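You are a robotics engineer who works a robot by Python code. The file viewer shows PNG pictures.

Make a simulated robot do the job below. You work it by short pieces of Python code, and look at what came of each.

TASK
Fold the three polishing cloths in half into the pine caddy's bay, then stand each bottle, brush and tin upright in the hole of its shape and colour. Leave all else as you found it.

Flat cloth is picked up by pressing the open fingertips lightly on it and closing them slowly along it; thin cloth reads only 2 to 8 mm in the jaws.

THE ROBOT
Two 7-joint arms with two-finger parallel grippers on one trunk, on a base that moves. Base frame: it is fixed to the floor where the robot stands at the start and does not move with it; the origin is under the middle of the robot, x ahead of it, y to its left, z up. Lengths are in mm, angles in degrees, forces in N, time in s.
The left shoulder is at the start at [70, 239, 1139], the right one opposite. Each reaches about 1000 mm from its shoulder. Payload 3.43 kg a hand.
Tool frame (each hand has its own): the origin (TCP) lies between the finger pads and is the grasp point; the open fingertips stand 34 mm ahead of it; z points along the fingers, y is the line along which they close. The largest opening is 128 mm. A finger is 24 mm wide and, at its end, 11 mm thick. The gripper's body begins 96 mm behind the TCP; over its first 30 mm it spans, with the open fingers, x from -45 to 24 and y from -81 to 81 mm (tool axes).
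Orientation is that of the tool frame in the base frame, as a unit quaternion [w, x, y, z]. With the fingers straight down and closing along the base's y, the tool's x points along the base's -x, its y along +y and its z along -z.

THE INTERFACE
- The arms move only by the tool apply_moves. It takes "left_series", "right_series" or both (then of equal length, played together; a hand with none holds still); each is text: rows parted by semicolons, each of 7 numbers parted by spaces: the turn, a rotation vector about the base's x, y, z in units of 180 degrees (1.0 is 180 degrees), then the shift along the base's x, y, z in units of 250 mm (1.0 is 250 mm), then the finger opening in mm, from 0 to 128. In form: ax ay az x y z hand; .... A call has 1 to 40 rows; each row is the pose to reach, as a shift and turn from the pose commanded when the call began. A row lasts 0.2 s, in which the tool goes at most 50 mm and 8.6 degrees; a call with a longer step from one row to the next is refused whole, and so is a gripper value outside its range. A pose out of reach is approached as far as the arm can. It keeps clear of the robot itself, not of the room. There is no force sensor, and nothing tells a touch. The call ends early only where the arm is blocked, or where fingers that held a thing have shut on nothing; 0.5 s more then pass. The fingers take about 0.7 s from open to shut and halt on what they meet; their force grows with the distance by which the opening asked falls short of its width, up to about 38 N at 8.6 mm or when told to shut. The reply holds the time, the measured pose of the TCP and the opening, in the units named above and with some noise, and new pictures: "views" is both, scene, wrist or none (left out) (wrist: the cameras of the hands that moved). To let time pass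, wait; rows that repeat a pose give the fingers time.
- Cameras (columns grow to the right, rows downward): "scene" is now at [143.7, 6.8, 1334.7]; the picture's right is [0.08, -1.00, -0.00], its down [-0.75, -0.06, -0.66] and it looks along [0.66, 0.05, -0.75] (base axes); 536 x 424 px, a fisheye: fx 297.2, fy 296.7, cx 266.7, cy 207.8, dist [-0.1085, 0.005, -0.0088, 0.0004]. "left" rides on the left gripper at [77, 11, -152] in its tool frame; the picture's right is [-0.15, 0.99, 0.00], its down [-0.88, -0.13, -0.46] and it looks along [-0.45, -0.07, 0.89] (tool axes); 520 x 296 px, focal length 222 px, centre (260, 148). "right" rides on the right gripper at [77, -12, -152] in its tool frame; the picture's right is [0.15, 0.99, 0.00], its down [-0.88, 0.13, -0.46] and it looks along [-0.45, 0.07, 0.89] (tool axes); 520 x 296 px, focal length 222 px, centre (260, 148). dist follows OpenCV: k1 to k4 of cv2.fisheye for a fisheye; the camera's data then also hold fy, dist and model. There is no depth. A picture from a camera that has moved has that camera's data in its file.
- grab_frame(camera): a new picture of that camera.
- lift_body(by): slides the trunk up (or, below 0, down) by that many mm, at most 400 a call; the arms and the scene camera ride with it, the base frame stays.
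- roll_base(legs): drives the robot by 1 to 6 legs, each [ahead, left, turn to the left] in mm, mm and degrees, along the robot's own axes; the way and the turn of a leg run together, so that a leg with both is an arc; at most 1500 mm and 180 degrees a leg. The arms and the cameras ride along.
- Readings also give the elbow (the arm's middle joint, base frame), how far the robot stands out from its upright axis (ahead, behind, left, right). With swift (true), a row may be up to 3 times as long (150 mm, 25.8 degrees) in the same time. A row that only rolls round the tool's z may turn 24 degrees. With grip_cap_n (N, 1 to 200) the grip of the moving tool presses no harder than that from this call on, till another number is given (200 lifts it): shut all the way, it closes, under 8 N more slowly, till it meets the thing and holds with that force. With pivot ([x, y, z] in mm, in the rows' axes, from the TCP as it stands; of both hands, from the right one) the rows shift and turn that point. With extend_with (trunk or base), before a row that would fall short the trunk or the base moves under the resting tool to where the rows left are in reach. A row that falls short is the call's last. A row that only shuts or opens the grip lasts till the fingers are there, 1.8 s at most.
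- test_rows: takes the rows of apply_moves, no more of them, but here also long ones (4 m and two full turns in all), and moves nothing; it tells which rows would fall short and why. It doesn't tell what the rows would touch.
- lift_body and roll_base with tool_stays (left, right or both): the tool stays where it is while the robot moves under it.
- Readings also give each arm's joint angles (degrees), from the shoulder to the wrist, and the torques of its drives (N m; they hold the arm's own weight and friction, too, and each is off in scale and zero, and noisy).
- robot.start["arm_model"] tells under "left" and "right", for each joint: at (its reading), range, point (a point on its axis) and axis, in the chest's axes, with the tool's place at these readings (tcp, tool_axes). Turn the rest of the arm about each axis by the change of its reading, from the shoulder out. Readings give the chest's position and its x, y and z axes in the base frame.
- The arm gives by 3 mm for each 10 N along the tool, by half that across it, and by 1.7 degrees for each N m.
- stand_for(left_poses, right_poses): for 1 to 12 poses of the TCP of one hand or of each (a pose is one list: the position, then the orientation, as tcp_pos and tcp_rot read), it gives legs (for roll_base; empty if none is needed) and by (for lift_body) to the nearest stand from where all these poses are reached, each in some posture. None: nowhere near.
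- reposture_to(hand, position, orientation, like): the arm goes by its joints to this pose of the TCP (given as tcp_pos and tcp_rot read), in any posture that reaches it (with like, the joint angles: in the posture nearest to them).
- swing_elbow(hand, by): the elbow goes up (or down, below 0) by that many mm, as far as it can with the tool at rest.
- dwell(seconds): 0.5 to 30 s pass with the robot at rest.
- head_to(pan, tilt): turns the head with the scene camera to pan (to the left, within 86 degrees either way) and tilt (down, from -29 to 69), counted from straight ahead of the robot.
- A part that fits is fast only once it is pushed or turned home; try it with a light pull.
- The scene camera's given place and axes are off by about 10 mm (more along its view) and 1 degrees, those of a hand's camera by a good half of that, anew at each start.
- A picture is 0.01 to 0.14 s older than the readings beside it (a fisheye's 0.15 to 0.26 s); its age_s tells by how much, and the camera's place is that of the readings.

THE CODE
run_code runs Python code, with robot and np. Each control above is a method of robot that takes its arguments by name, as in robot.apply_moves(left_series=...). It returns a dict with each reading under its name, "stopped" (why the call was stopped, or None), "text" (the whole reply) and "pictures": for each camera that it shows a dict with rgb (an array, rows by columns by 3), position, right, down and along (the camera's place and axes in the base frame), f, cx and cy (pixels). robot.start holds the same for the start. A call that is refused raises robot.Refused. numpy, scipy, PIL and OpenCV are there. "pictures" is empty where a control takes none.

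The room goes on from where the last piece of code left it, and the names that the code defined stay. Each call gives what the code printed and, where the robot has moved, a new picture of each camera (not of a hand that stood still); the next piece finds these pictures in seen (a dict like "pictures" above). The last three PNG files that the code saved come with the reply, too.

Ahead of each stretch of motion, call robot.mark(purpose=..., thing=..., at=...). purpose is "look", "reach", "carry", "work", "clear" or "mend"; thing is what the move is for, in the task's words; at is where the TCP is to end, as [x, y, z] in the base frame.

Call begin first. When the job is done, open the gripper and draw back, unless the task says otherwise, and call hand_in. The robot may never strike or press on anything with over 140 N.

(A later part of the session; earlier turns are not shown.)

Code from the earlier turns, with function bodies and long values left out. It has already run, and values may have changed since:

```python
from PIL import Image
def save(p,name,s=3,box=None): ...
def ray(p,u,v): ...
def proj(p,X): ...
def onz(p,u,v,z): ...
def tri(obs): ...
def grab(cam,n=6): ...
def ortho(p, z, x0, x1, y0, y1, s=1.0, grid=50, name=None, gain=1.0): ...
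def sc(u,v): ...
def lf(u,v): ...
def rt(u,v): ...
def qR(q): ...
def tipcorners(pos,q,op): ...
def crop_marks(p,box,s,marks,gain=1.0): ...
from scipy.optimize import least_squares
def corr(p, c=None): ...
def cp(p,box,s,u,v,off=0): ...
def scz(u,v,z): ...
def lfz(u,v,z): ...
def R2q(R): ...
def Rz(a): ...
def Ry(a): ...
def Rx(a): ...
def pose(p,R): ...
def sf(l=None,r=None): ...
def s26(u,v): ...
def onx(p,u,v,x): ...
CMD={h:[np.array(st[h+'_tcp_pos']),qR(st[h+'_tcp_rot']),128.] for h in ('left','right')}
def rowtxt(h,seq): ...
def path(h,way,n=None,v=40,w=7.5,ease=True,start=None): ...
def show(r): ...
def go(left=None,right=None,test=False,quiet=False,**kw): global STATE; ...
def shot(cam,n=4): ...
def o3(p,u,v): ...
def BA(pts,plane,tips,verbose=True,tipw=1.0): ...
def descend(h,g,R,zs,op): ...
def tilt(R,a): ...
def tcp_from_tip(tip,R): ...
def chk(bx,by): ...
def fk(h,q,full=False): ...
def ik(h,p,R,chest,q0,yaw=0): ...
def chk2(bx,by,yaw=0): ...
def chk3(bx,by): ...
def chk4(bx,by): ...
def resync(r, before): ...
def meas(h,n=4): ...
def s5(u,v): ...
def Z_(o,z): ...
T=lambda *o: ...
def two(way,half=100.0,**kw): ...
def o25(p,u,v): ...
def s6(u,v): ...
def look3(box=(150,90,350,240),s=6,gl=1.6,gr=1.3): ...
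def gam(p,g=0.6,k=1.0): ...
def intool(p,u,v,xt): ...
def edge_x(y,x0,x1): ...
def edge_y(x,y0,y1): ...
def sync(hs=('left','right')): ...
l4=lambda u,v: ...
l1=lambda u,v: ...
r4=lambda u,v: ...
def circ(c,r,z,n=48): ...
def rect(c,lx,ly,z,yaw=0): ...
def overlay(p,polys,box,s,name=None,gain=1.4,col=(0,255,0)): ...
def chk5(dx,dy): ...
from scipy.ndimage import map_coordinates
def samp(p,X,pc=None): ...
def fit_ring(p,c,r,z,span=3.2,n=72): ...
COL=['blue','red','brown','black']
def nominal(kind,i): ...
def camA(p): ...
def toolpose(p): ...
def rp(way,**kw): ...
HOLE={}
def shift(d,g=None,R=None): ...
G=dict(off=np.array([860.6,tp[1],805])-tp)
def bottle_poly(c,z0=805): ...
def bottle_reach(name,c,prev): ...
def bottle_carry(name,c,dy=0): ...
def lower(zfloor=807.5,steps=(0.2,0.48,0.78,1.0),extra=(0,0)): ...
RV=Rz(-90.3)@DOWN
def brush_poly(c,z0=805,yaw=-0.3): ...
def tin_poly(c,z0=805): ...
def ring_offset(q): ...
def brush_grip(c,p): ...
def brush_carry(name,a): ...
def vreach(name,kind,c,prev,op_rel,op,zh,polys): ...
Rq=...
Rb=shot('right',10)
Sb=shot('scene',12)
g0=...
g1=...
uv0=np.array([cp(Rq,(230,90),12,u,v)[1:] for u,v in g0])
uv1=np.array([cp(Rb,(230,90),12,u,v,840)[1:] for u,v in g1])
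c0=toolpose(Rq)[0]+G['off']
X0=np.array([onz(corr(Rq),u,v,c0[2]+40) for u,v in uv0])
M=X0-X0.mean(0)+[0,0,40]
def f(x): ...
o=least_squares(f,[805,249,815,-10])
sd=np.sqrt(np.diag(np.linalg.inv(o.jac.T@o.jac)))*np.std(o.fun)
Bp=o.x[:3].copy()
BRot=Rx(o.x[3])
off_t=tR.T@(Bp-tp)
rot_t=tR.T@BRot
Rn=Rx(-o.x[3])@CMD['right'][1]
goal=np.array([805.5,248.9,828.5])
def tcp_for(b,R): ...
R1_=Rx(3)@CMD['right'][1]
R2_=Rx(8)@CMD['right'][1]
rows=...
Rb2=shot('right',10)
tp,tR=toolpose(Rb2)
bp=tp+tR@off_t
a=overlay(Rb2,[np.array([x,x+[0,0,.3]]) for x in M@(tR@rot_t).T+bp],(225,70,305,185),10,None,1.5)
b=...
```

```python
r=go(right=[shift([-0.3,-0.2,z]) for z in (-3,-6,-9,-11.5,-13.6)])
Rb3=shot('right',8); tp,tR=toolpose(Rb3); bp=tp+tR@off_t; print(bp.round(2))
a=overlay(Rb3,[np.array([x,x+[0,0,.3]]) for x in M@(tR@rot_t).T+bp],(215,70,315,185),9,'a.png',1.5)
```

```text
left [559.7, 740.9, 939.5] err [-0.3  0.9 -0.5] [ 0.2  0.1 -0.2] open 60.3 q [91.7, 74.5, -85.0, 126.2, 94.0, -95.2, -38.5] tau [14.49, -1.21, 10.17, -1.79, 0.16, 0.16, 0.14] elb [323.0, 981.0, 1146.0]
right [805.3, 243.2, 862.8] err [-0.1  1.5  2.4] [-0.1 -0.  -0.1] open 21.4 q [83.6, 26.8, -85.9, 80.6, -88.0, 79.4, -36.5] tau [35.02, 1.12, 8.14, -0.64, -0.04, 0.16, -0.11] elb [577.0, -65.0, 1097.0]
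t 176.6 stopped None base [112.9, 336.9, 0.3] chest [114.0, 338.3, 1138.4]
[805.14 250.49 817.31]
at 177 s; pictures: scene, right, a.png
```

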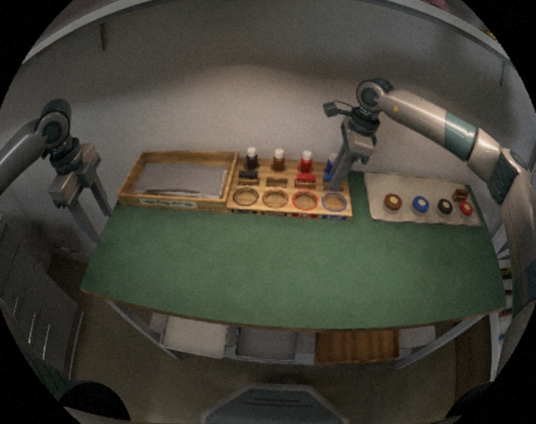

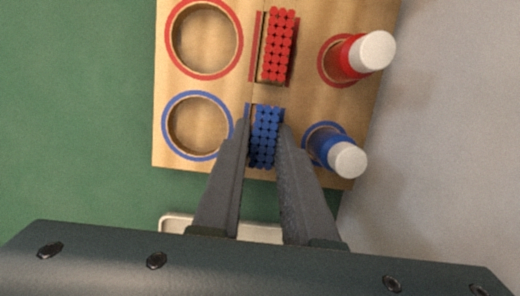

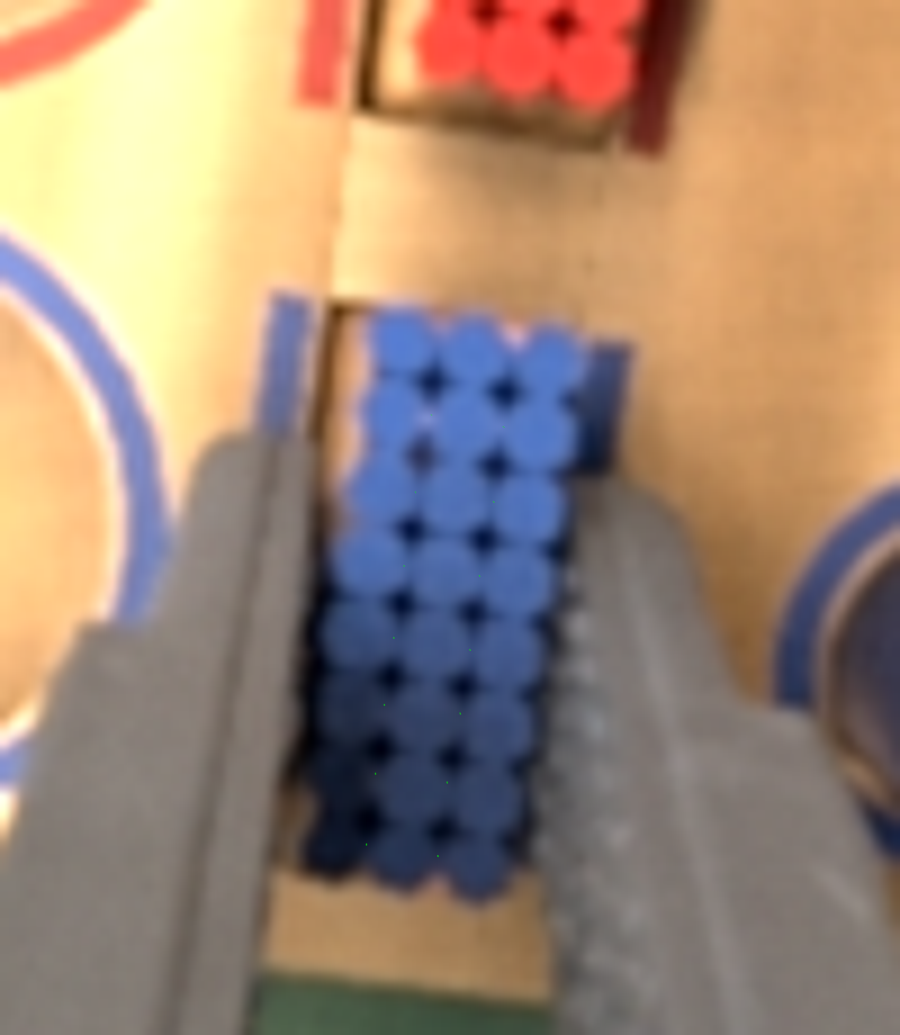

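```python
def gaps_fit(p,guess):
    im=p['rgb'].sum(2); out=[]
    for u,v in guess:
        for it in range(3):
            U,V=np.meshgrid(u+np.arange(-2.2,2.21,.2),v+np.arange(-2.2,2.21,.2))
            g=map_coordinates(p['rgb'][...,2],[V,U],order=3); w=np.clip(np.percentile(g,55)-g,0,None)**2
            u=(w*U).sum()/w.sum(); v=(w*V).sum()/w.sum()
        out.append((u,v))
    return np.array(out)
g3=[(431,381),(507,392),(422,456),(497,465),(412,530),(486,538),(403,603),(476,612),(391,676),(464,685),(381,747),(453,757),(370,820),(441,829)]
uv3=gaps_fit(Rb3,[cp(Rb3,(215,70),9,u,v)[1:] for u,v in g3]); uv0=gaps_fit(Rq,uv0); uv1=gaps_fit(Rb,uv1); uv2=gaps_fit(Rb2,uv1)
def gridfit(p,uv,x0,pitch=(6.0,6.0),th=None):
    M_=np.array([[sx*pitch[0]/2,(3-i)*pitch[1],40] for i in range(7) for sx in (-1,1)])
    def f(x): return (proj(corr(p),M_@(Rz(x[4])@Rx(x[3] if th is None else th)).T+x[:3])-uv).ravel()
    o=least_squares(f,x0); return o.x,np.std(o.fun)
for nm,p,uv in (('hover',Rq,uv0),('jam1',Rb,uv1),('hover2',Rb2,uv2),('jam2',Rb3,uv3)):
    tp,tR=toolpose(p); print(nm,'tips',(tp+34*tR[:,2]).round(1))
    x,e=gridfit(p,uv,[805,248,820,0,0]); print('   free',x.round(1),round(e,3))
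    for th in (5,0,-5,-10,-15,-20):
        x,e=gridfit(p,uv,[805,248,820,0,0],th=th); print('    th',th,x[[0,1,2,4]].round(1),round(e,3),'corner',(x[:3]+Rx(th)@[0,-25,0]).round(1)[1:],(x[:3]+Rx(th)@[0,25,0]).round(1)[1:])
Sb3=shot('scene',30)
overlay(Sb3,[rect(HOLE['brush',k]+[-0.3,0.7],24,53.5,823,-0.35) for k in COL],(285,155,365,210),16,'b.png',1.8);
```

```text
hover tips [805.9 248.9 845.8]
   free [ 8.056e+02  2.506e+02  8.321e+02  3.200e+00 -3.000e-01] 0.223
    th 5 [ 8.054e+02  2.531e+02  8.347e+02 -2.000e-01] 0.23 corner [228.2 832.5] [278.  836.9]
    th 0 [ 8.059e+02  2.465e+02  8.280e+02 -5.000e-01] 0.24 corner [221.5 828. ] [271.5 828. ]
    th -5 [806.2 240.3 822.7  -0.9] 0.304 corner [215.4 824.9] [265.2 820.5]
    th -10 [806.4 234.8 818.7  -1.3] 0.375 corner [210.1 823. ] [259.4 814.4]
    th -15 [806.5 229.8 816.2  -1.6] 0.436 corner [205.7 822.6] [254.  809.7]
    th -20 [806.5 225.5 815.1  -2. ] 0.486 corner [202.  823.6] [249.  806.5]
jam1 tips [805.4 251.1 828.5]
   free [ 8.051e+02  2.519e+02  8.179e+02 -8.100e+00 -4.000e-01] 0.213
    th 5 [8.041e+02 2.664e+02 8.299e+02 5.000e-01] 0.411 corner [241.5 827.7] [291.3 832. ]
    th 0 [8.046e+02 2.605e+02 8.243e+02 2.000e-01] 0.289 corner [235.5 824.3] [285.5 824.3]
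    th -5 [ 8.049e+02  2.551e+02  8.199e+02 -1.000e-01] 0.223 corner [230.2 822.1] [280.  817.7]
    th -10 [ 8.051e+02  2.501e+02  8.168e+02 -5.000e-01] 0.216 corner [225.5 821.2] [274.7 812.5]
    th -15 [ 8.052e+02  2.456e+02  8.151e+02 -8.000e-01] 0.245 corner [221.5 821.6] [269.8 808.6]
    th -20 [805.2 241.7 814.7  -1.2] 0.287 corner [218.2 823.2] [265.2 806.1]
hover2 tips [805.9 250.6 840.9]
   free [ 8.058e+02  2.505e+02  8.289e+02  3.000e-01 -7.000e-01] 0.136
    th 5 [ 8.056e+02  2.543e+02  8.320e+02 -4.000e-01] 0.161 corner [229.4 829.9] [279.2 834.2]
    th 0 [ 8.058e+02  2.502e+02  8.287e+02 -7.000e-01] 0.136 corner [225.2 828.7] [275.2 828.7]
    th -5 [805.9 246.4 826.8  -1. ] 0.159 corner [221.5 829. ] [271.3 824.6]
    th -10 [805.9 242.8 826.3  -1.4] 0.2 corner [218.2 830.7] [267.4 822. ]
    th -15 [805.7 239.5 827.3  -1.7] 0.246 corner [215.4 833.8] [263.7 820.8]
    th -20 [805.4 236.5 829.7  -2. ] 0.296 corner [213.  838.2] [260.  821.1]
jam2 tips [805.3 251.3 829.8]
   free [ 8.052e+02  2.485e+02  8.172e+02 -7.100e+00 -8.000e-01] 0.103
    th 5 [804.9 257.7 822.2   0. ] 0.223 corner [232.8 820. ] [282.6 824.4]
    th 0 [ 8.051e+02  2.537e+02  8.191e+02 -3.000e-01] 0.148 corner [228.7 819.1] [278.7 819.1]
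    th -5 [ 8.052e+02  2.500e+02  8.175e+02 -6.000e-01] 0.107 corner [225.1 819.7] [274.9 815.3]
    th -10 [805.2 246.5 817.3  -1. ] 0.111 corner [221.8 821.6] [271.1 812.9]
    th -15 [805.  243.2 818.4  -1.3] 0.15 corner [219.1 824.9] [267.4 812. ]
    th -20 [804.8 240.3 821.   -1.6] 0.208 corner [216.8 829.6] [263.7 812.5]
at 177 s; pictures: b.png
```

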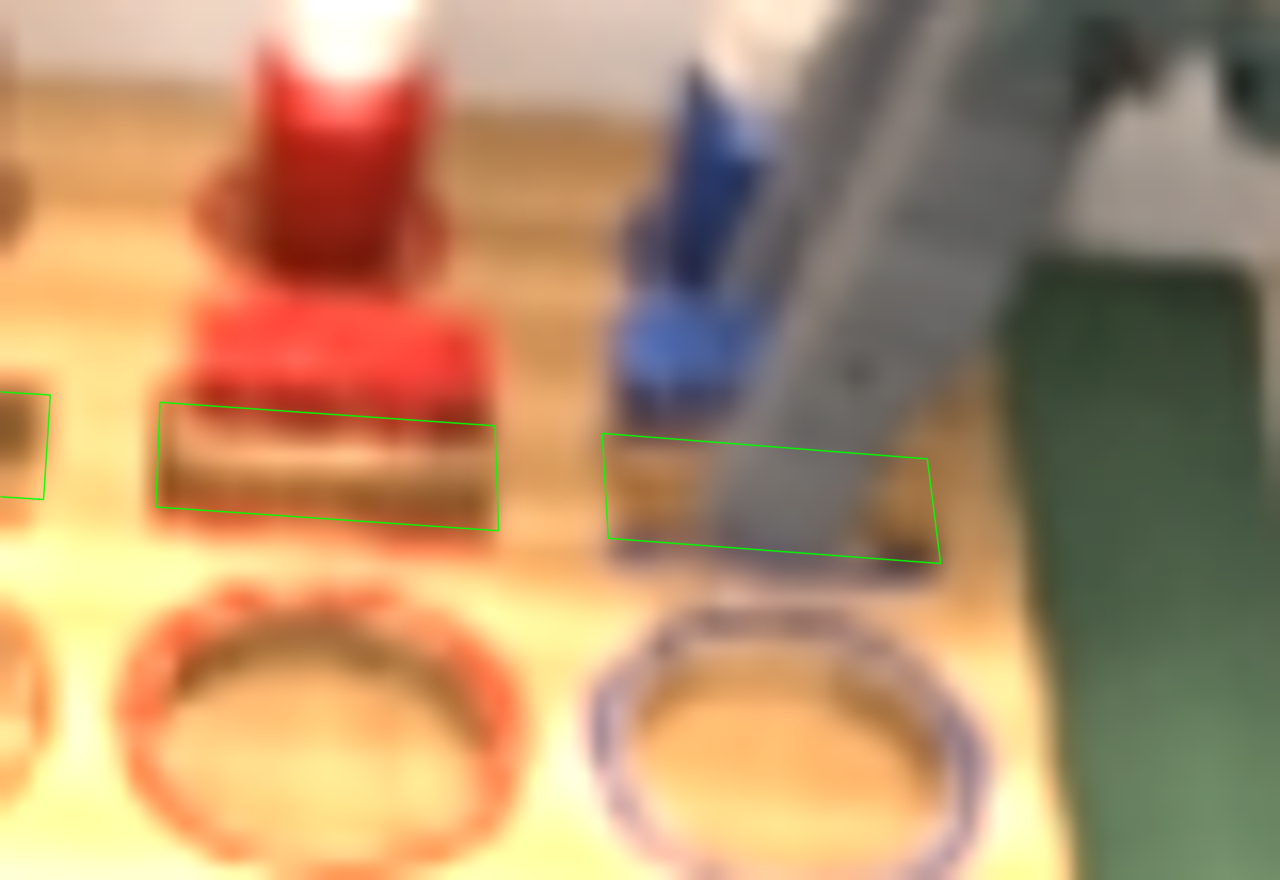

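```python
robot.mark(purpose='mend',thing='blue brush',at=[805.5,243,861])
p0=CMD['right'][0]+[0.1,0.9,2.4]; Rc0=CMD['right'][1].copy(); piv=np.array([805.3,275,823.])
def rot_about(p,a): return piv+Rx(a)@(p-piv)
p1=p0+[0,2.4,1.5]
rows=[(p0+[0,0,1.5],Rc0,0),(p1,Rc0,0),(rot_about(p1,2.5),Rx(2.5)@Rc0,0),(rot_about(p1,5),Rx(5)@Rc0,0),(rot_about(p1,5)+[0,0,-1.2],Rx(5)@Rc0,0)]
r=go(right=rows)
Rb4=shot('right',8); tp,tR=toolpose(Rb4); print('tips',(tp+34*tR[:,2]).round(1))
uv4=gaps_fit(Rb4,uv3); print('gap shift px',(uv4-uv3).mean(0).round(2))
save(np.clip(Rb4['rgb']*1.5,0,255),'a.png',9,(215,70,315,185))
```

```text
left [560.0, 740.8, 939.6] err [ 0.   0.8 -0.4] [ 0.2  0.1 -0.2] open 60.3 q [91.7, 74.6, -85.0, 126.3, 94.0, -95.2, -38.6] tau [13.21, 0.06, 10.55, -1.2, 0.2, -0.01, 0.13] elb [322.0, 981.0, 1146.0]
right [805.9, 241.6, 860.2] err [ 0.4  0.1 -0.2] [ 0.   0.3 -0.1] open 21.2 q [81.6, 28.9, -83.6, 80.9, -86.0, 76.6, -38.9] tau [38.09, -0.27, 10.16, 0.13, 0.53, -0.31, -0.12] elb [569.0, -79.0, 1085.0]
t 178.1 stopped None base [112.9, 336.8, 0.3] chest [114.6, 337.9, 1138.4]
tips [805.8 252.7 828.1]
gap shift px [ 0.05 -0.23]
at 178 s; pictures: scene, right, a.png
```

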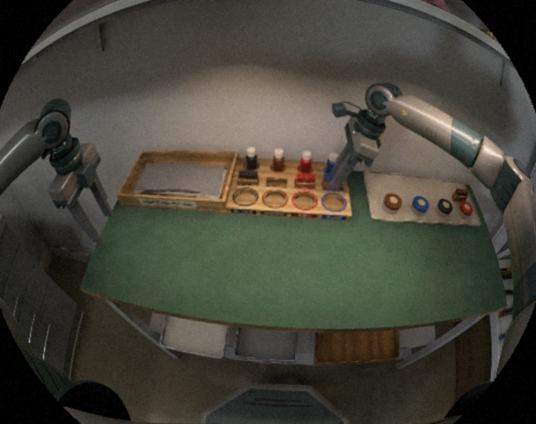

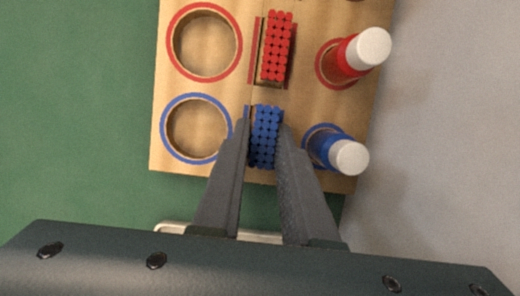

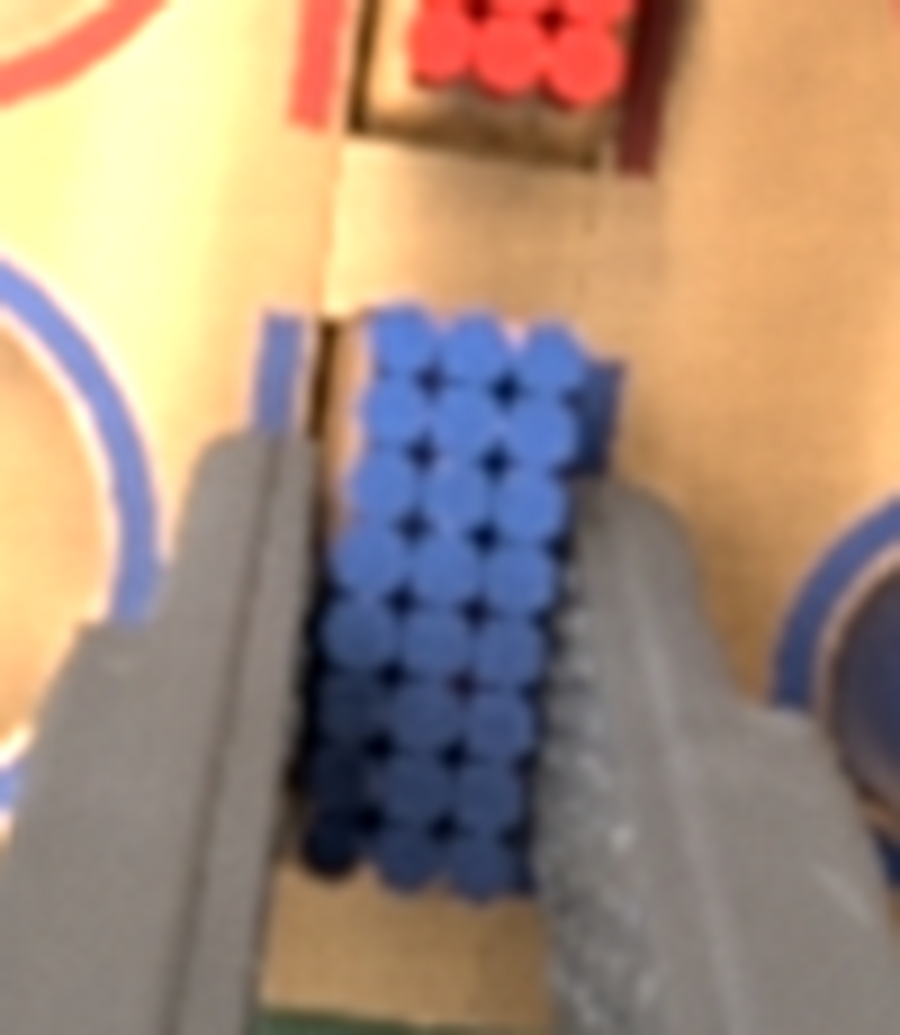

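```python
r=go(right=[shift([0,0,0],29)])
Rb5=shot('right',8)
h=HOLE['brush','blue']+[-0.3,0.7]
a=overlay(Rb5,[],(215,0,315,185),6,None,1.4)
b=overlay(Rb5,brush_poly(h,808.9)[1:]+brush_poly(HOLE['brush','red']+[-0.3,0.7],808.9)[1:],(215,0,315,185),6,None,1.4)
Image.fromarray(np.hstack([a,b])).save('a.png')
```

```text
left [560.0, 740.7, 939.6] err [ 0.   0.7 -0.4] [ 0.2  0.1 -0.2] open 60.3 q [91.7, 74.6, -85.0, 126.3, 94.0, -95.2, -38.5] tau [13.95, -1.43, 9.99, -1.39, 0.08, 0.08, 0.23] elb [322.0, 981.0, 1146.0]
right [806.0, 241.8, 860.1] err [ 0.5  0.3 -0.3] [ 0.  -0.  -0.2] open 29.4 q [81.6, 28.9, -83.7, 81.1, -86.3, 76.4, -38.8] tau [39.09, -0.43, 9.8, 0.2, 0.54, -0.15, -0.1] elb [569.0, -79.0, 1085.0]
t 178.8 stopped None base [112.9, 336.9, 0.3] chest [114.5, 337.8, 1138.4]
at 179 s; pictures: scene, right, a.png
```

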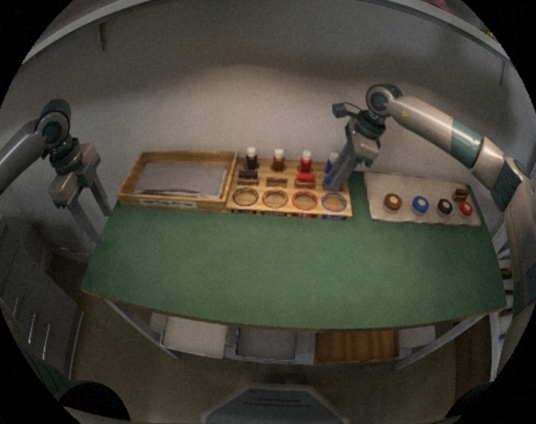

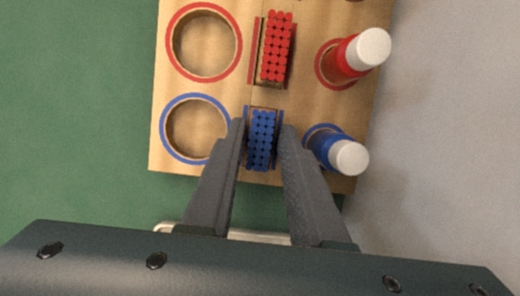

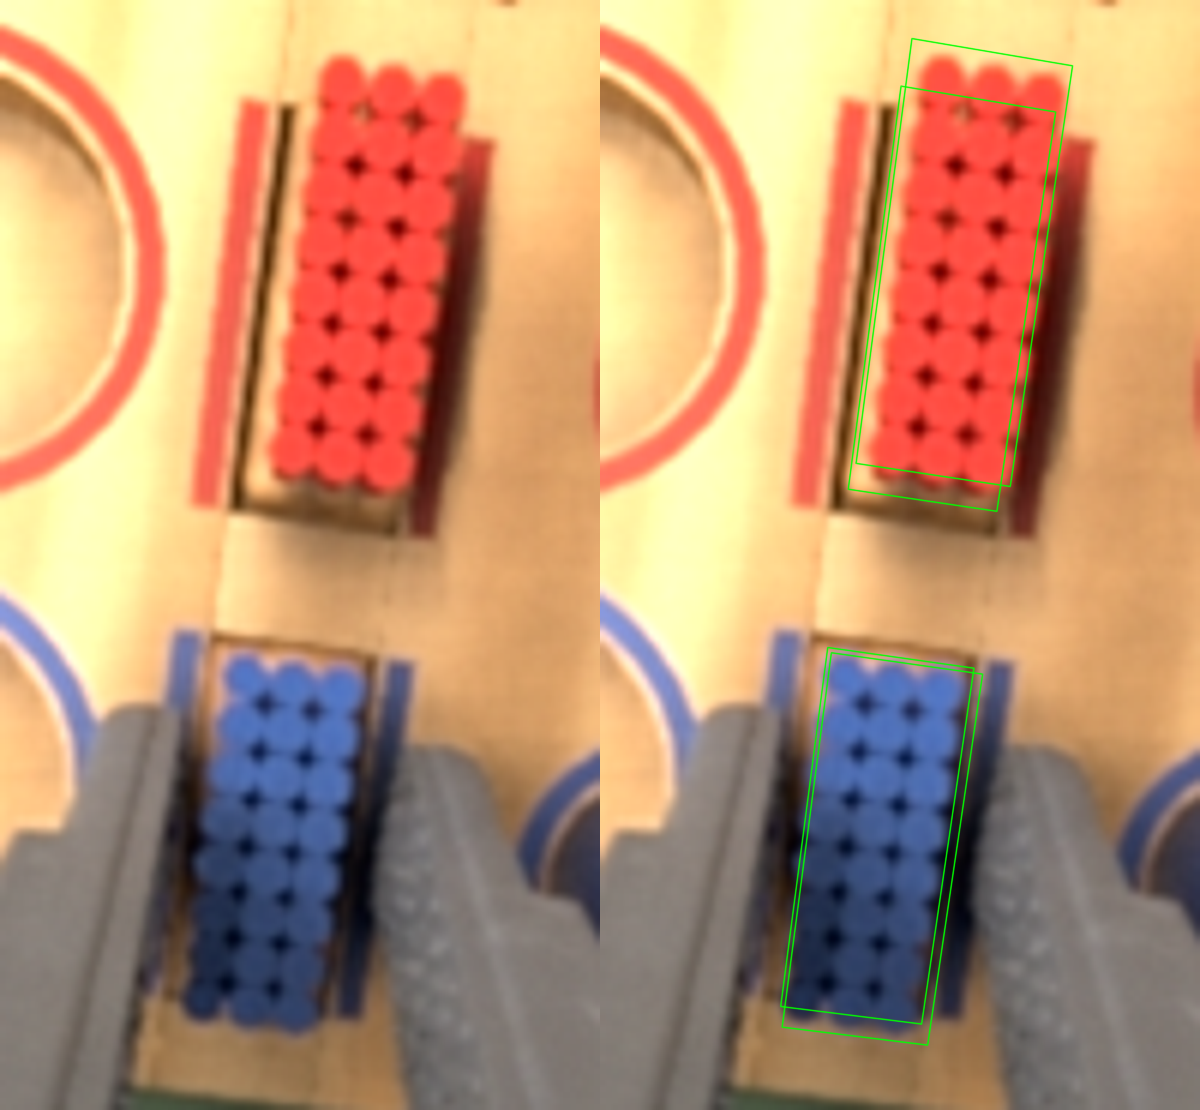

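```python
gr5=[(366,112),(416,120),(357,165),(406,174),(349,219),(398,228),(341,272),(391,280),(333,324),(383,332),(326,376),(375,384),(318,427),(367,435)]
gb5=[(266,703),(312,711),(259,752),(306,758),(253,798),(299,806),(246,846),(292,853),(240,892),(286,899),(233,938),(279,944),(228,983),(273,989)]
def gaps_fit(p,guess,ch=2):
    out=[]
    for u,v in guess:
        for it in range(3):
            U,V=np.meshgrid(u+np.arange(-2.2,2.21,.2),v+np.arange(-2.2,2.21,.2))
            g=map_coordinates(p['rgb'][...,ch],[V,U],order=3); w=np.clip(np.percentile(g,55)-g,0,None)**2
            u=(w*U).sum()/w.sum(); v=(w*V).sum()/w.sum()
        out.append((u,v))
    return np.array(out)
ur5=gaps_fit(Rb5,[cp(Rb5,(215,0),6,u,v)[1:] for u,v in gr5],0)
best=[]
for zt_ in (843,845,847,849):
    Xr=np.array([onz(corr(Rb5),u,v,zt_) for u,v in ur5])
    urb=gaps_fit(Rb,proj(corr(Rb),Xr),0)
    Xt=np.array([tri([(corr(Rb5),*a),(corr(Rb),*b)])[0] for a,b in zip(ur5,urb)])
    print(zt_,'red top',np.median(Xt[2:],0).round(2),'centre',Xt.mean(0).round(2),'pitch',(Xt[2,1]-Xt[12,1])/5,Xt[:,2].std().round(2))
zt_=np.median(Xt[2:,2])
ub5=gaps_fit(Rb5,[cp(Rb5,(215,0),6,u,v)[1:] for u,v in gb5])
for z in (zt_,):
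    Xb=np.array([onz(corr(Rb5),u,v,z) for u,v in ub5]); Xr=np.array([onz(corr(Rb5),u,v,z) for u,v in ur5])
    print('blue',Xb.mean(0).round(2),(Xb[0:2,1].mean()-Xb[12:,1].mean())/6,'red',Xr.mean(0).round(2),(Xr[0:2,1].mean()-Xr[12:,1].mean())/6)
    H=z-808.9; X0=np.array([onz(corr(Rq),u,v,c0[2]+H) for u,v in uv0]); print('H',H,'blue at first hover',X0.mean(0).round(2),(X0[0:2,1].mean()-X0[12:,1].mean())/6,'model',c0.round(2))
```

```text
843 red top [806.25 315.26 848.76] centre [806.3  318.22 848.78] pitch 5.980340507923802 0.13
845 red top [806.25 315.26 848.76] centre [806.3  318.22 848.78] pitch 5.980047846787079 0.13
847 red top [806.25 315.26 848.76] centre [806.3  318.22 848.78] pitch 5.980040805135195 0.13
849 red top [806.25 315.26 848.76] centre [806.3  318.22 848.78] pitch 5.980040931115184 0.13
blue [803.95 248.51 848.76] 5.976090795507251 red [806.35 318.24 848.76] 5.996529078563829
H 39.85997419588739 blue at first hover [805.76 247.29 869.68] 5.957887044178595 model [805.87 247.54 829.82]
at 179 s; pictures: none, as the robot has not moved
```

```python
robot.mark(purpose='clear',thing='blue brush',at=(CMD['right'][0]+[0,-8,32]).round(1).tolist())
Rc0=CMD['right'][1].copy(); tip=CMD['right'][0]+34*Rc0[:,2]
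go(right=rp([(tip+[-0.3,-4,14],Rc0,29),(tip+[-0.3,-11,34],Rx(-3)@Rc0,29)],v=22,ease=False),quiet=True)
c=(813.0,-166.2); g=np.r_[c,854]-[0,0,0.3]
robot.mark(purpose='reach',thing='brown brush',at=[813,-166.2,855])
r=go(right=rp([(tip+[0,-60,42],Rx(-6)@Rc0,29),(g+[-2,50,16],RV,29),(g+[0,8,6],RV,29),(g,RV,29)],v=40))
Rp=shot('right',8); print(toolpose(Rp)[0],toolpose(Rp)[0]-CMD['right'][0])
GR=np.array([[sx*3.0,(3-i)*6.0,40] for i in range(7) for sx in (-1,1)])
def brush_xy(p,c3,ch=0):
    c3=np.array(c3,float)
    for it in range(2):
        uv=gaps_fit(p,proj(corr(p),GR+c3),ch); X=np.array([onz(corr(p),u,v,c3[2]+39.9) for u,v in uv]); d=(X-GR-c3)[:,:2]
        c3[:2]+=np.median(d,0)
    return c3,d.std(0).round(2)
print(brush_xy(Rp,[*c,805]))
overlay(Rp,brush_poly(c)+tin_poly((759.8,-166.4)),(170,55,350,205),6,'a.png',1.15);
```

```text
left [560.1, 739.7, 940.0] err [ 0.1 -0.3  0. ] [ 0.2  0.1 -0.2] open 60.3 q [92.1, 74.5, -84.8, 126.1, 94.4, -95.5, -38.6] tau [13.94, -1.3, 10.41, -1.93, 0.12, 0.1, 0.17] elb [322.9, 981.0, 1143.0]
right [812.7, -167.1, 887.3] err [-0.3 -0.9 -0.4] [-0.  -0.2 -0.1] open 29.4 q [89.1, 51.7, -89.9, 65.4, -90.3, 89.0, -75.6] tau [34.24, -0.49, 8.96, -0.17, 0.31, -0.02, -0.06] elb [474.0, -217.0, 1131.0]
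t 183.1 stopped None base [112.9, 336.8, 0.3] chest [114.2, 336.6, 1134.8]
[ 812.61172749 -166.82582718  887.3212771 ] [-0.38827251 -0.62582718 -0.3787229 ]
(array([ 813.14001976, -166.60334633,  805.        ]), array([0.41, 0.27]))
at 183 s; pictures: scene, right, a.png
```

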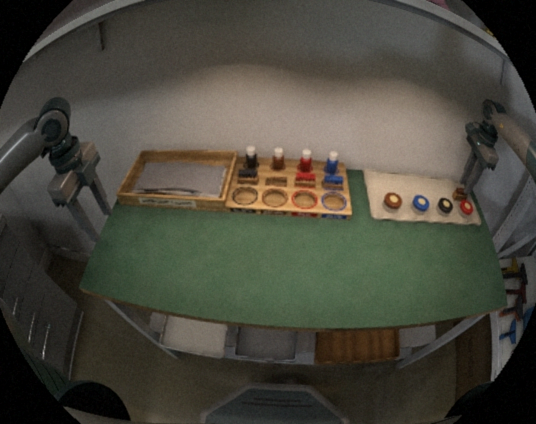

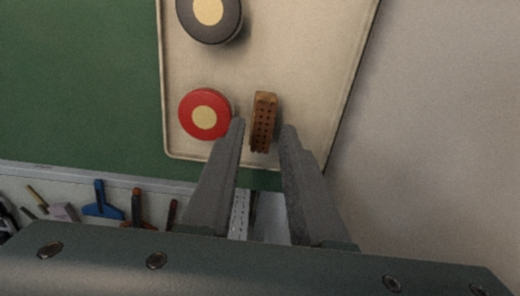

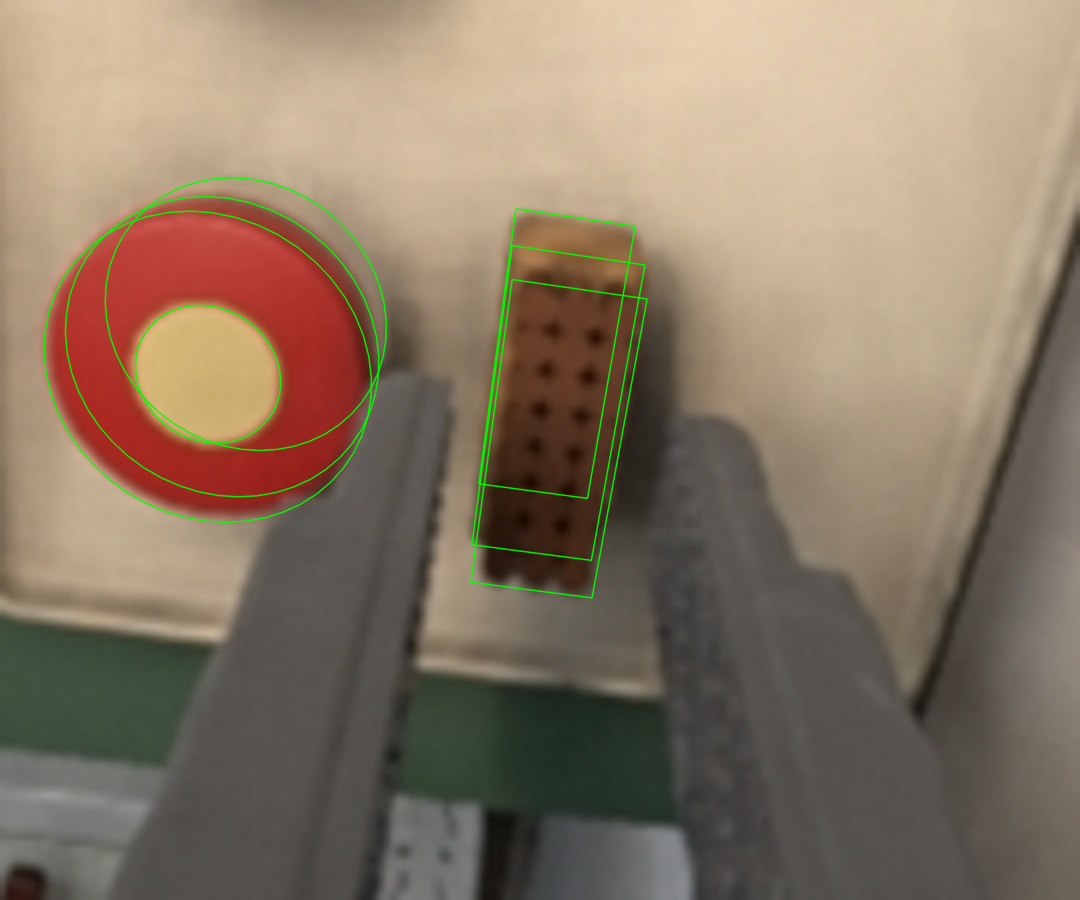

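```python
a,op=brush_grip((812.9,-166.6),Rp)
if 17<op<23:
    h0=HOLE['brush','brown'].copy(); HOLE['brush','brown']=h0+[-0.45,1.2]
    Rq=brush_carry('brown',a); HOLE['brush','brown']=h0; G['hole']=h0
    cc,sd=brush_xy(Rq,G['c']); print('by bristles',cc,sd,'slot',h0+G['o'])
else: Image.fromarray(a).save('a.png')
```

```text
opening 21.2 [813.2, -165.9, 855.3]
left [560.0, 740.7, 939.6] err [ 0.   0.7 -0.4] [ 0.2  0.1 -0.2] open 60.3 q [91.5, 74.5, -85.2, 126.4, 93.8, -95.0, -38.4] tau [13.87, 0.32, 9.56, -2.2, 0.1, 0.01, 0.17] elb [323.0, 981.0, 1148.0]
right [805.7, 390.6, 880.1] err [-0.4 -0.1 -0.2] [ 0.2  0.1 -0.1] open 21.2 q [87.8, 3.2, -89.6, 64.0, -92.1, 88.9, -28.5] tau [41.35, -0.53, 9.05, 0.03, 0.35, 0.02, -0.06] elb [610.0, 108.0, 1125.0]
t 190.7 stopped None base [112.9, 336.8, 0.3] chest [114.7, 338.8, 1140.8]
  ring tin red [-0.42  1.07] 29.25 42 0.09
  ring tin brown [-0.43  0.96] 29.24 65 0.07
  ring tin black [-0.37  0.78] 29.23 52 0.06
bottom [805.68 390.04 829.88] hole [806.13 390.41] local offset [-0.41  0.93]
by bristles [805.68318413 389.49783169 829.87989919] [0.22 0.28] slot [806.17273012 390.14439224]
at 191 s; pictures: scene, right, a.png
```

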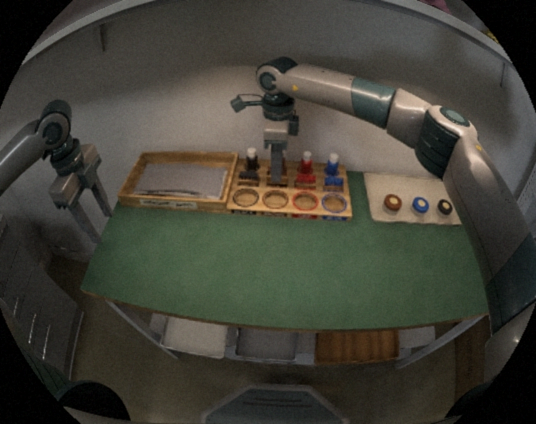

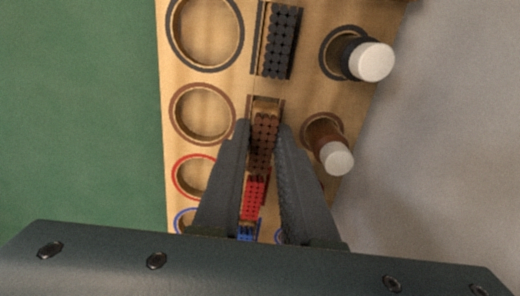

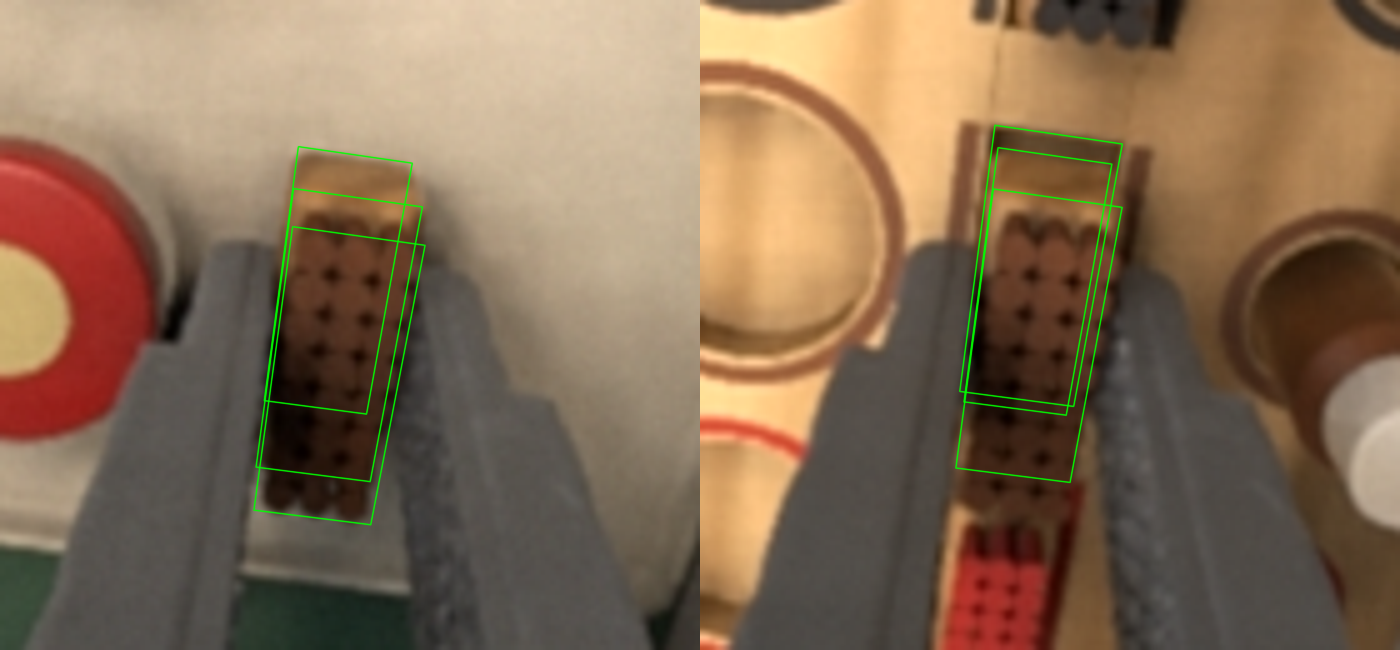

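```python
G['off']=G['off']+(cc-G['c']); G['c']=cc
TIN={'brown':(761.0,91.5),'blue':(760.5,5.5),'black':(760.1,-80.5),'red':(759.7,-166.4)}
def tin_poly(c,z0=805): return [circ(c,23.7,z0),circ(c,24.4,z0+18.5),circ(c,24.4,z0+28),circ(c,11,z0+28.8)]
if lower(808,steps=(0.08,0.25,0.5,0.78,1.0),extra=G['o']+[-0.2,0.25]): Rp=vreach('brown','tin',TIN['brown'],'brown brush',29,62,848,tin_poly(TIN['brown']))
```

```text
left [560.1, 740.7, 939.6] err [ 0.1  0.7 -0.4] [ 0.2  0.1 -0.2] open 60.3 q [91.5, 74.5, -85.2, 126.4, 93.8, -95.0, -38.4] tau [14.22, 0.24, 9.96, -1.28, 0.1, 0.14, 0.12] elb [323.0, 981.0, 1148.0]
right [806.4, 392.0, 859.3] err [-0.   0.4  0.9] [ 0.2 -0.  -0.1] open 21.2 q [86.3, 2.8, -90.4, 63.3, -93.1, 87.4, -28.8] tau [39.06, -0.76, 8.18, 0.09, 0.43, 0.06, -0.02] elb [610.0, 110.9, 1113.0]
t 192.1 stopped None base [112.9, 336.8, 0.3] chest [114.7, 338.8, 1140.8]
seated at [806.45 390.96 809.  ] hole [806.58 389.21]
left [560.0, 740.5, 939.7] err [ 0.   0.5 -0.3] [ 0.2  0.1 -0.2] open 60.3 q [91.5, 74.6, -85.2, 126.3, 93.8, -94.9, -38.6] tau [14.3, -0.74, 10.14, -2.12, 0.13, 0.15, 0.14] elb [322.0, 981.0, 1148.0]
right [760.7, 91.0, 882.0] err [-0.3 -0.5  0.3] [ 0.2 -0.  -0. ] open 60.3 q [87.0, 41.1, -88.5, 93.5, -92.4, 89.4, -37.1] tau [34.54, -0.5, 9.79, -0.37, 0.26, 0.05, -0.09] elb [526.0, -158.0, 1124.0]
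t 196.2 stopped None base [112.9, 336.8, 0.3] chest [114.3, 337.5, 1140.8]
[760.54685823  91.08603668 882.01517321] [-0.45314177 -0.41396332  0.31517321]
at 196 s; pictures: scene, right, b.png, a.png
```

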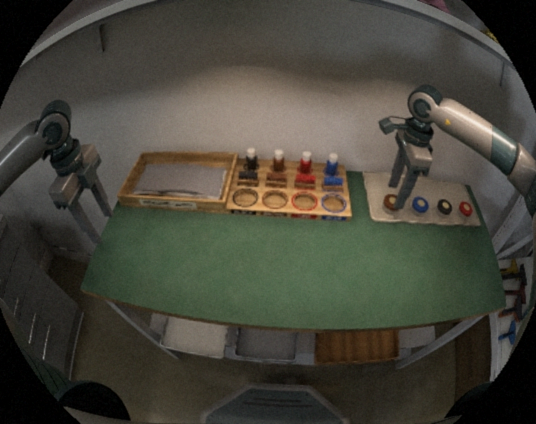

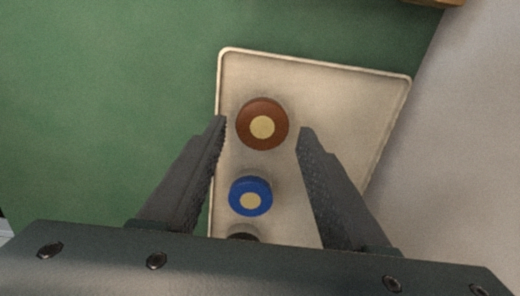

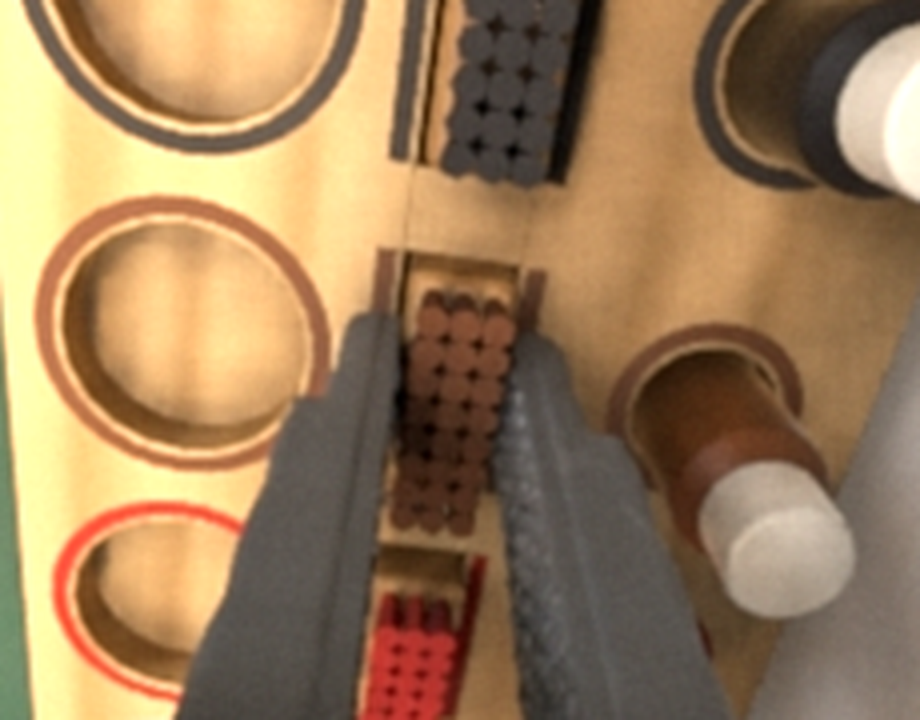

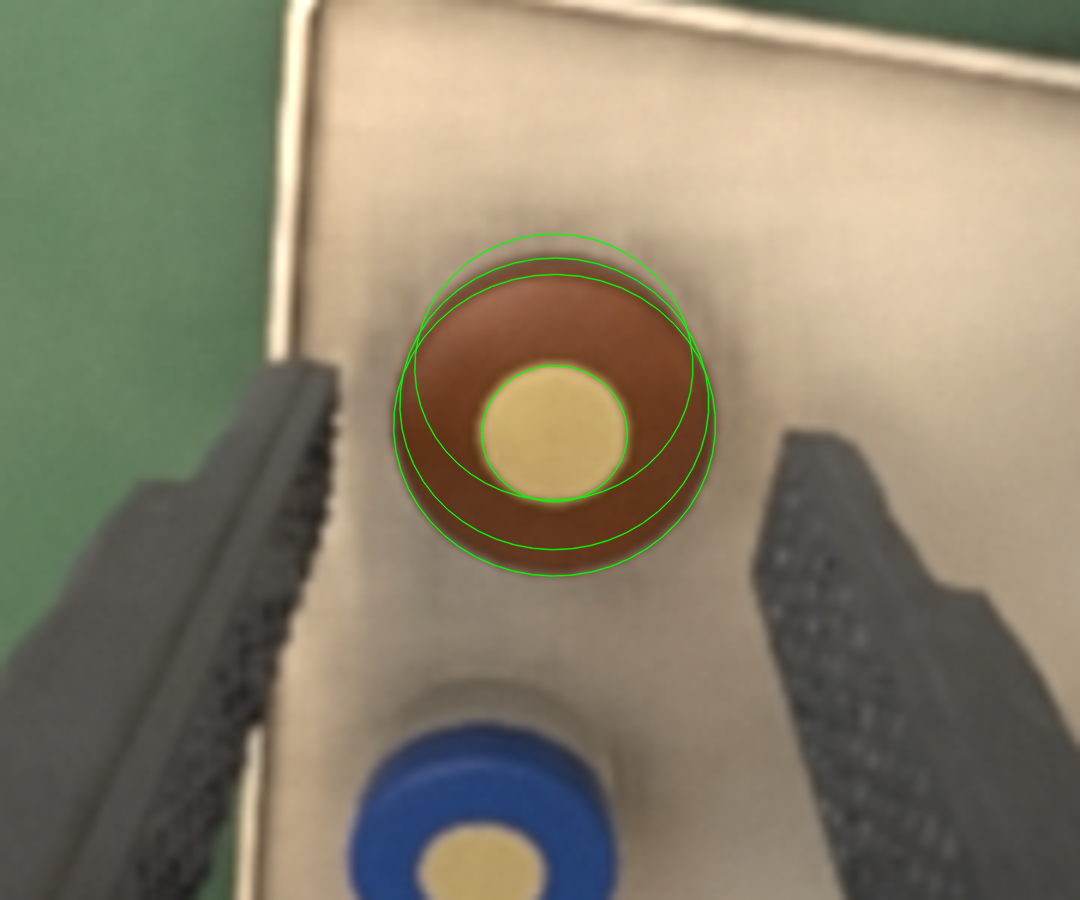

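```python
def disc_fit(p,c,z,r=11.0):
    pc=corr(p); c=np.array(c[:2],float); a=np.linspace(0,2*np.pi,60,endpoint=False); U=np.stack([np.cos(a),np.sin(a)],1)
    for it in range(3):
        t=np.arange(-3,3.01,0.1); X=np.concatenate([c+U[:,None]*(r+t)[None,:,None],np.full((60,len(t),1),z)],2)
        v,ok=samp(p,X,pc); g=v[...,1]; d=np.clip(-np.diff(g,axis=1),0,None)**2; tt=(d*(t[1:]-.05)).sum(1)/d.sum(1)
        A=np.c_[U,np.ones(60)]; o=least_squares(lambda x:A@x-tt,np.zeros(3),loss='soft_l1',f_scale=0.2); c=c+o.x[:2]; r+=o.x[2]
    return c,round(r,2),round(float(np.std(o.fun)),2)
HD=28.9
def tin_grip(c,p):
    f=disc_fit(p,c,805+HD); print('disc',f); c=f[0]
    tp=toolpose(p)[0]; d=np.r_[c-tp[:2],0]; dz=821.3+34-tp[2]
    r=go(right=[shift(d+[0,0,dz*s]) for s in (0.3,0.68,0.92,1.0)]+[shift(d+[0,0,dz],0)],quiet=True)
    print('opening',r['right_opening'],r['right_tcp_pos'])
    q=shot('right',4); tp=toolpose(q)[0]; f=disc_fit(q,c,805+HD); print('disc in hand',f,tp.round(2)); G['off']=np.r_[f[0],805]-tp
    return overlay(q,tin_poly(tp+G['off']),(195,70,335,200),5,None,1.2),r['right_opening']
def tin_carry(name,a,lift):
    hole=HOLE['tin',name]
    robot.mark(purpose='carry',thing=name+' tin',at=(np.r_[hole,808.9]-G['off']).round(1).tolist())
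    p0=CMD['right'][0].copy(); tgt=np.r_[hole+[-0.4,0.9],830]-G['off']-np.array([0.0,0.3,0.0]); e=lift-25
    r=go(right=path('right',[(p0+[0,0,20],RV,0),(p0+[-3,14,lift-6],RV,0),(p0+[-8,55,lift],RV,0),(tgt+[-3,-50,e],RV,0),(tgt+[0,-7,e*0.7],RV,0),(tgt,RV,0)],v=36))
    q=shot('right',8); tp,_=toolpose(q); c=tp+G['off']; o=ring_offset(q); f=disc_fit(q,c,c[2]+HD)
    print('bottom',c.round(2),'disc',f,'hole',hole.round(2),'local offset',o.round(2))
    G['off']=G['off']+np.r_[f[0]-c[:2],0]; c=tp+G['off']
    b=overlay(q,tin_poly(c,c[2])+[circ(hole+o,29.2,823)],(195,70,335,200),5,None,1.2)
    Image.fromarray(np.hstack([a,b])).save('a.png'); G['c']=c; G['hole']=hole; G['o']=o
    return q
bl=disc_fit(Rp,TIN['blue'],805+HD); RpB=Rp; print('blue tin from here',bl)
a,op=tin_grip(TIN['brown'],Rp)
if 44<op<53: Rq=tin_carry('brown',a,38)
else: Image.fromarray(a).save('a.png')
```

```text
blue tin from here (array([760.28125205,   5.88469914]), np.float64(11.4), 0.11)
disc (array([760.90410478,  91.51884023]), np.float64(11.26), 0.06)
opening 48.9 [761.4, 91.9, 855.5]
disc in hand (array([761.21765763,  91.87302486]), np.float64(11.23), 0.06) [761.2   92.   855.47]
left [560.0, 740.3, 939.8] err [ 0.   0.3 -0.2] [ 0.2  0.1 -0.2] open 60.3 q [91.2, 74.5, -84.7, 126.4, 93.7, -95.1, -38.3] tau [15.07, 0.08, 10.19, -2.03, 0.19, 0.15, 0.02] elb [323.0, 981.0, 1147.0]
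right [750.0, 389.4, 880.9] err [-0.  -0.9  0.4] [ 0.2 -0.  -0.1] open 48.9 q [87.1, 7.3, -88.9, 79.0, -93.1, 89.8, -17.7] tau [38.62, -1.23, 9.9, 0.05, 0.25, -0.09, -0.06] elb [610.0, 77.0, 1120.0]
t 201.8 stopped None base [112.9, 336.8, 0.3] chest [114.6, 338.5, 1140.9]
  ring tin blue [-0.72  1.3 ] 29.2 49 0.11
  ring tin red [-0.68  1.29] 29.18 61 0.09
  ring tin black [-0.6   0.94] 29.25 58 0.08
bottom [749.95 389.38 830.48] disc (array([750.06153724, 389.48688804]), np.float64(11.2), 0.06) hole [750.46 389.62] local offset [-0.67  1.18]
at 202 s; pictures: scene, right, a.png
```

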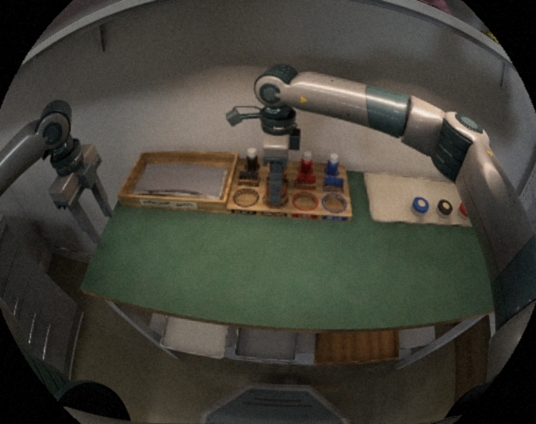

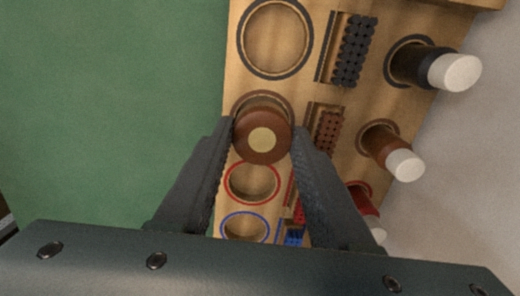

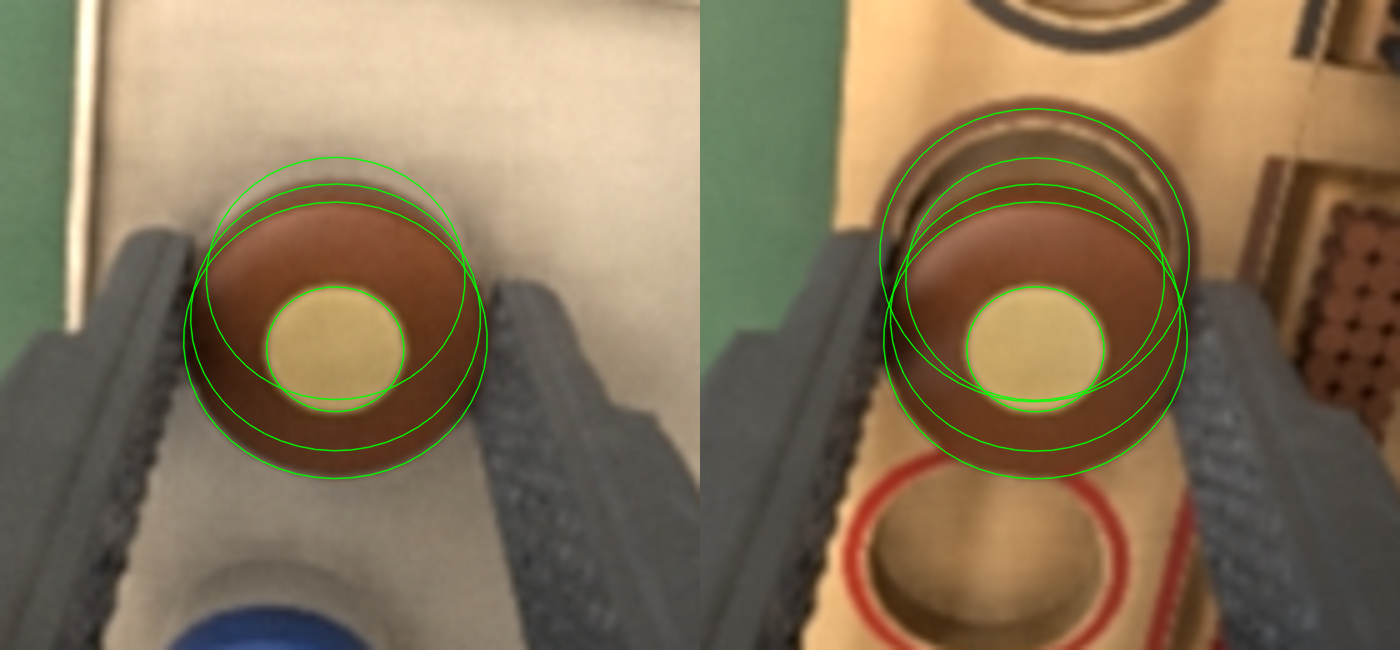

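```python
TS=(0.08,0.25,0.5,0.78,1.0)
if lower(808,steps=TS,extra=G['o']):
    Rp=vreach('blue','tin',bl[0],'brown tin',56,62,848,tin_poly(bl[0])); print(disc_fit(Rp,bl[0],805+HD))
```

```text
left [560.0, 740.7, 939.7] err [ 0.   0.7 -0.3] [ 0.2  0.1 -0.2] open 60.3 q [91.2, 74.5, -84.8, 126.4, 93.7, -95.1, -38.4] tau [14.57, 0.07, 9.83, -1.58, 0.02, -0.01, 0.06] elb [323.0, 981.0, 1147.0]
right [749.3, 391.6, 859.3] err [-0.5 -0.1  1.3] [ 0.1  0.1 -0. ] open 48.9 q [85.5, 7.0, -89.8, 78.4, -94.3, 88.5, -17.9] tau [36.96, -1.26, 8.87, -0.14, 0.22, -0.12, -0.11] elb [609.0, 80.0, 1108.0]
t 203.2 stopped None base [112.9, 336.8, 0.3] chest [114.5, 338.7, 1141.0]
seated at [749.47 391.65 808.94] hole [750.46 389.62]
left [560.2, 740.1, 940.1] err [0.2 0.1 0.1] [ 0.2  0.1 -0.2] open 60.3 q [90.9, 74.6, -84.9, 126.3, 93.5, -94.7, -38.6] tau [13.27, -0.44, 9.84, -1.48, 0.02, 0.18, 0.04] elb [322.0, 981.0, 1149.0]
right [760.1, 5.1, 882.0] err [-0.2 -0.8  0.3] [ 0.2 -0.   0.1] open 61.9 q [86.5, 48.9, -88.1, 91.8, -92.3, 89.0, -46.7] tau [33.28, 0.08, 9.77, -0.4, 0.35, -0.05, -0.08] elb [488.0, -203.0, 1126.0]
t 207.9 stopped None base [112.9, 336.8, 0.3] chest [114.2, 337.1, 1143.3]
[759.93530538   5.22549981 881.9937367 ] [-0.34594667 -0.65919933  0.2937367 ]
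(array([760.39221827,   5.55188995]), np.float64(11.28), 0.07)
at 208 s; pictures: scene, right, b.png, a.png
```

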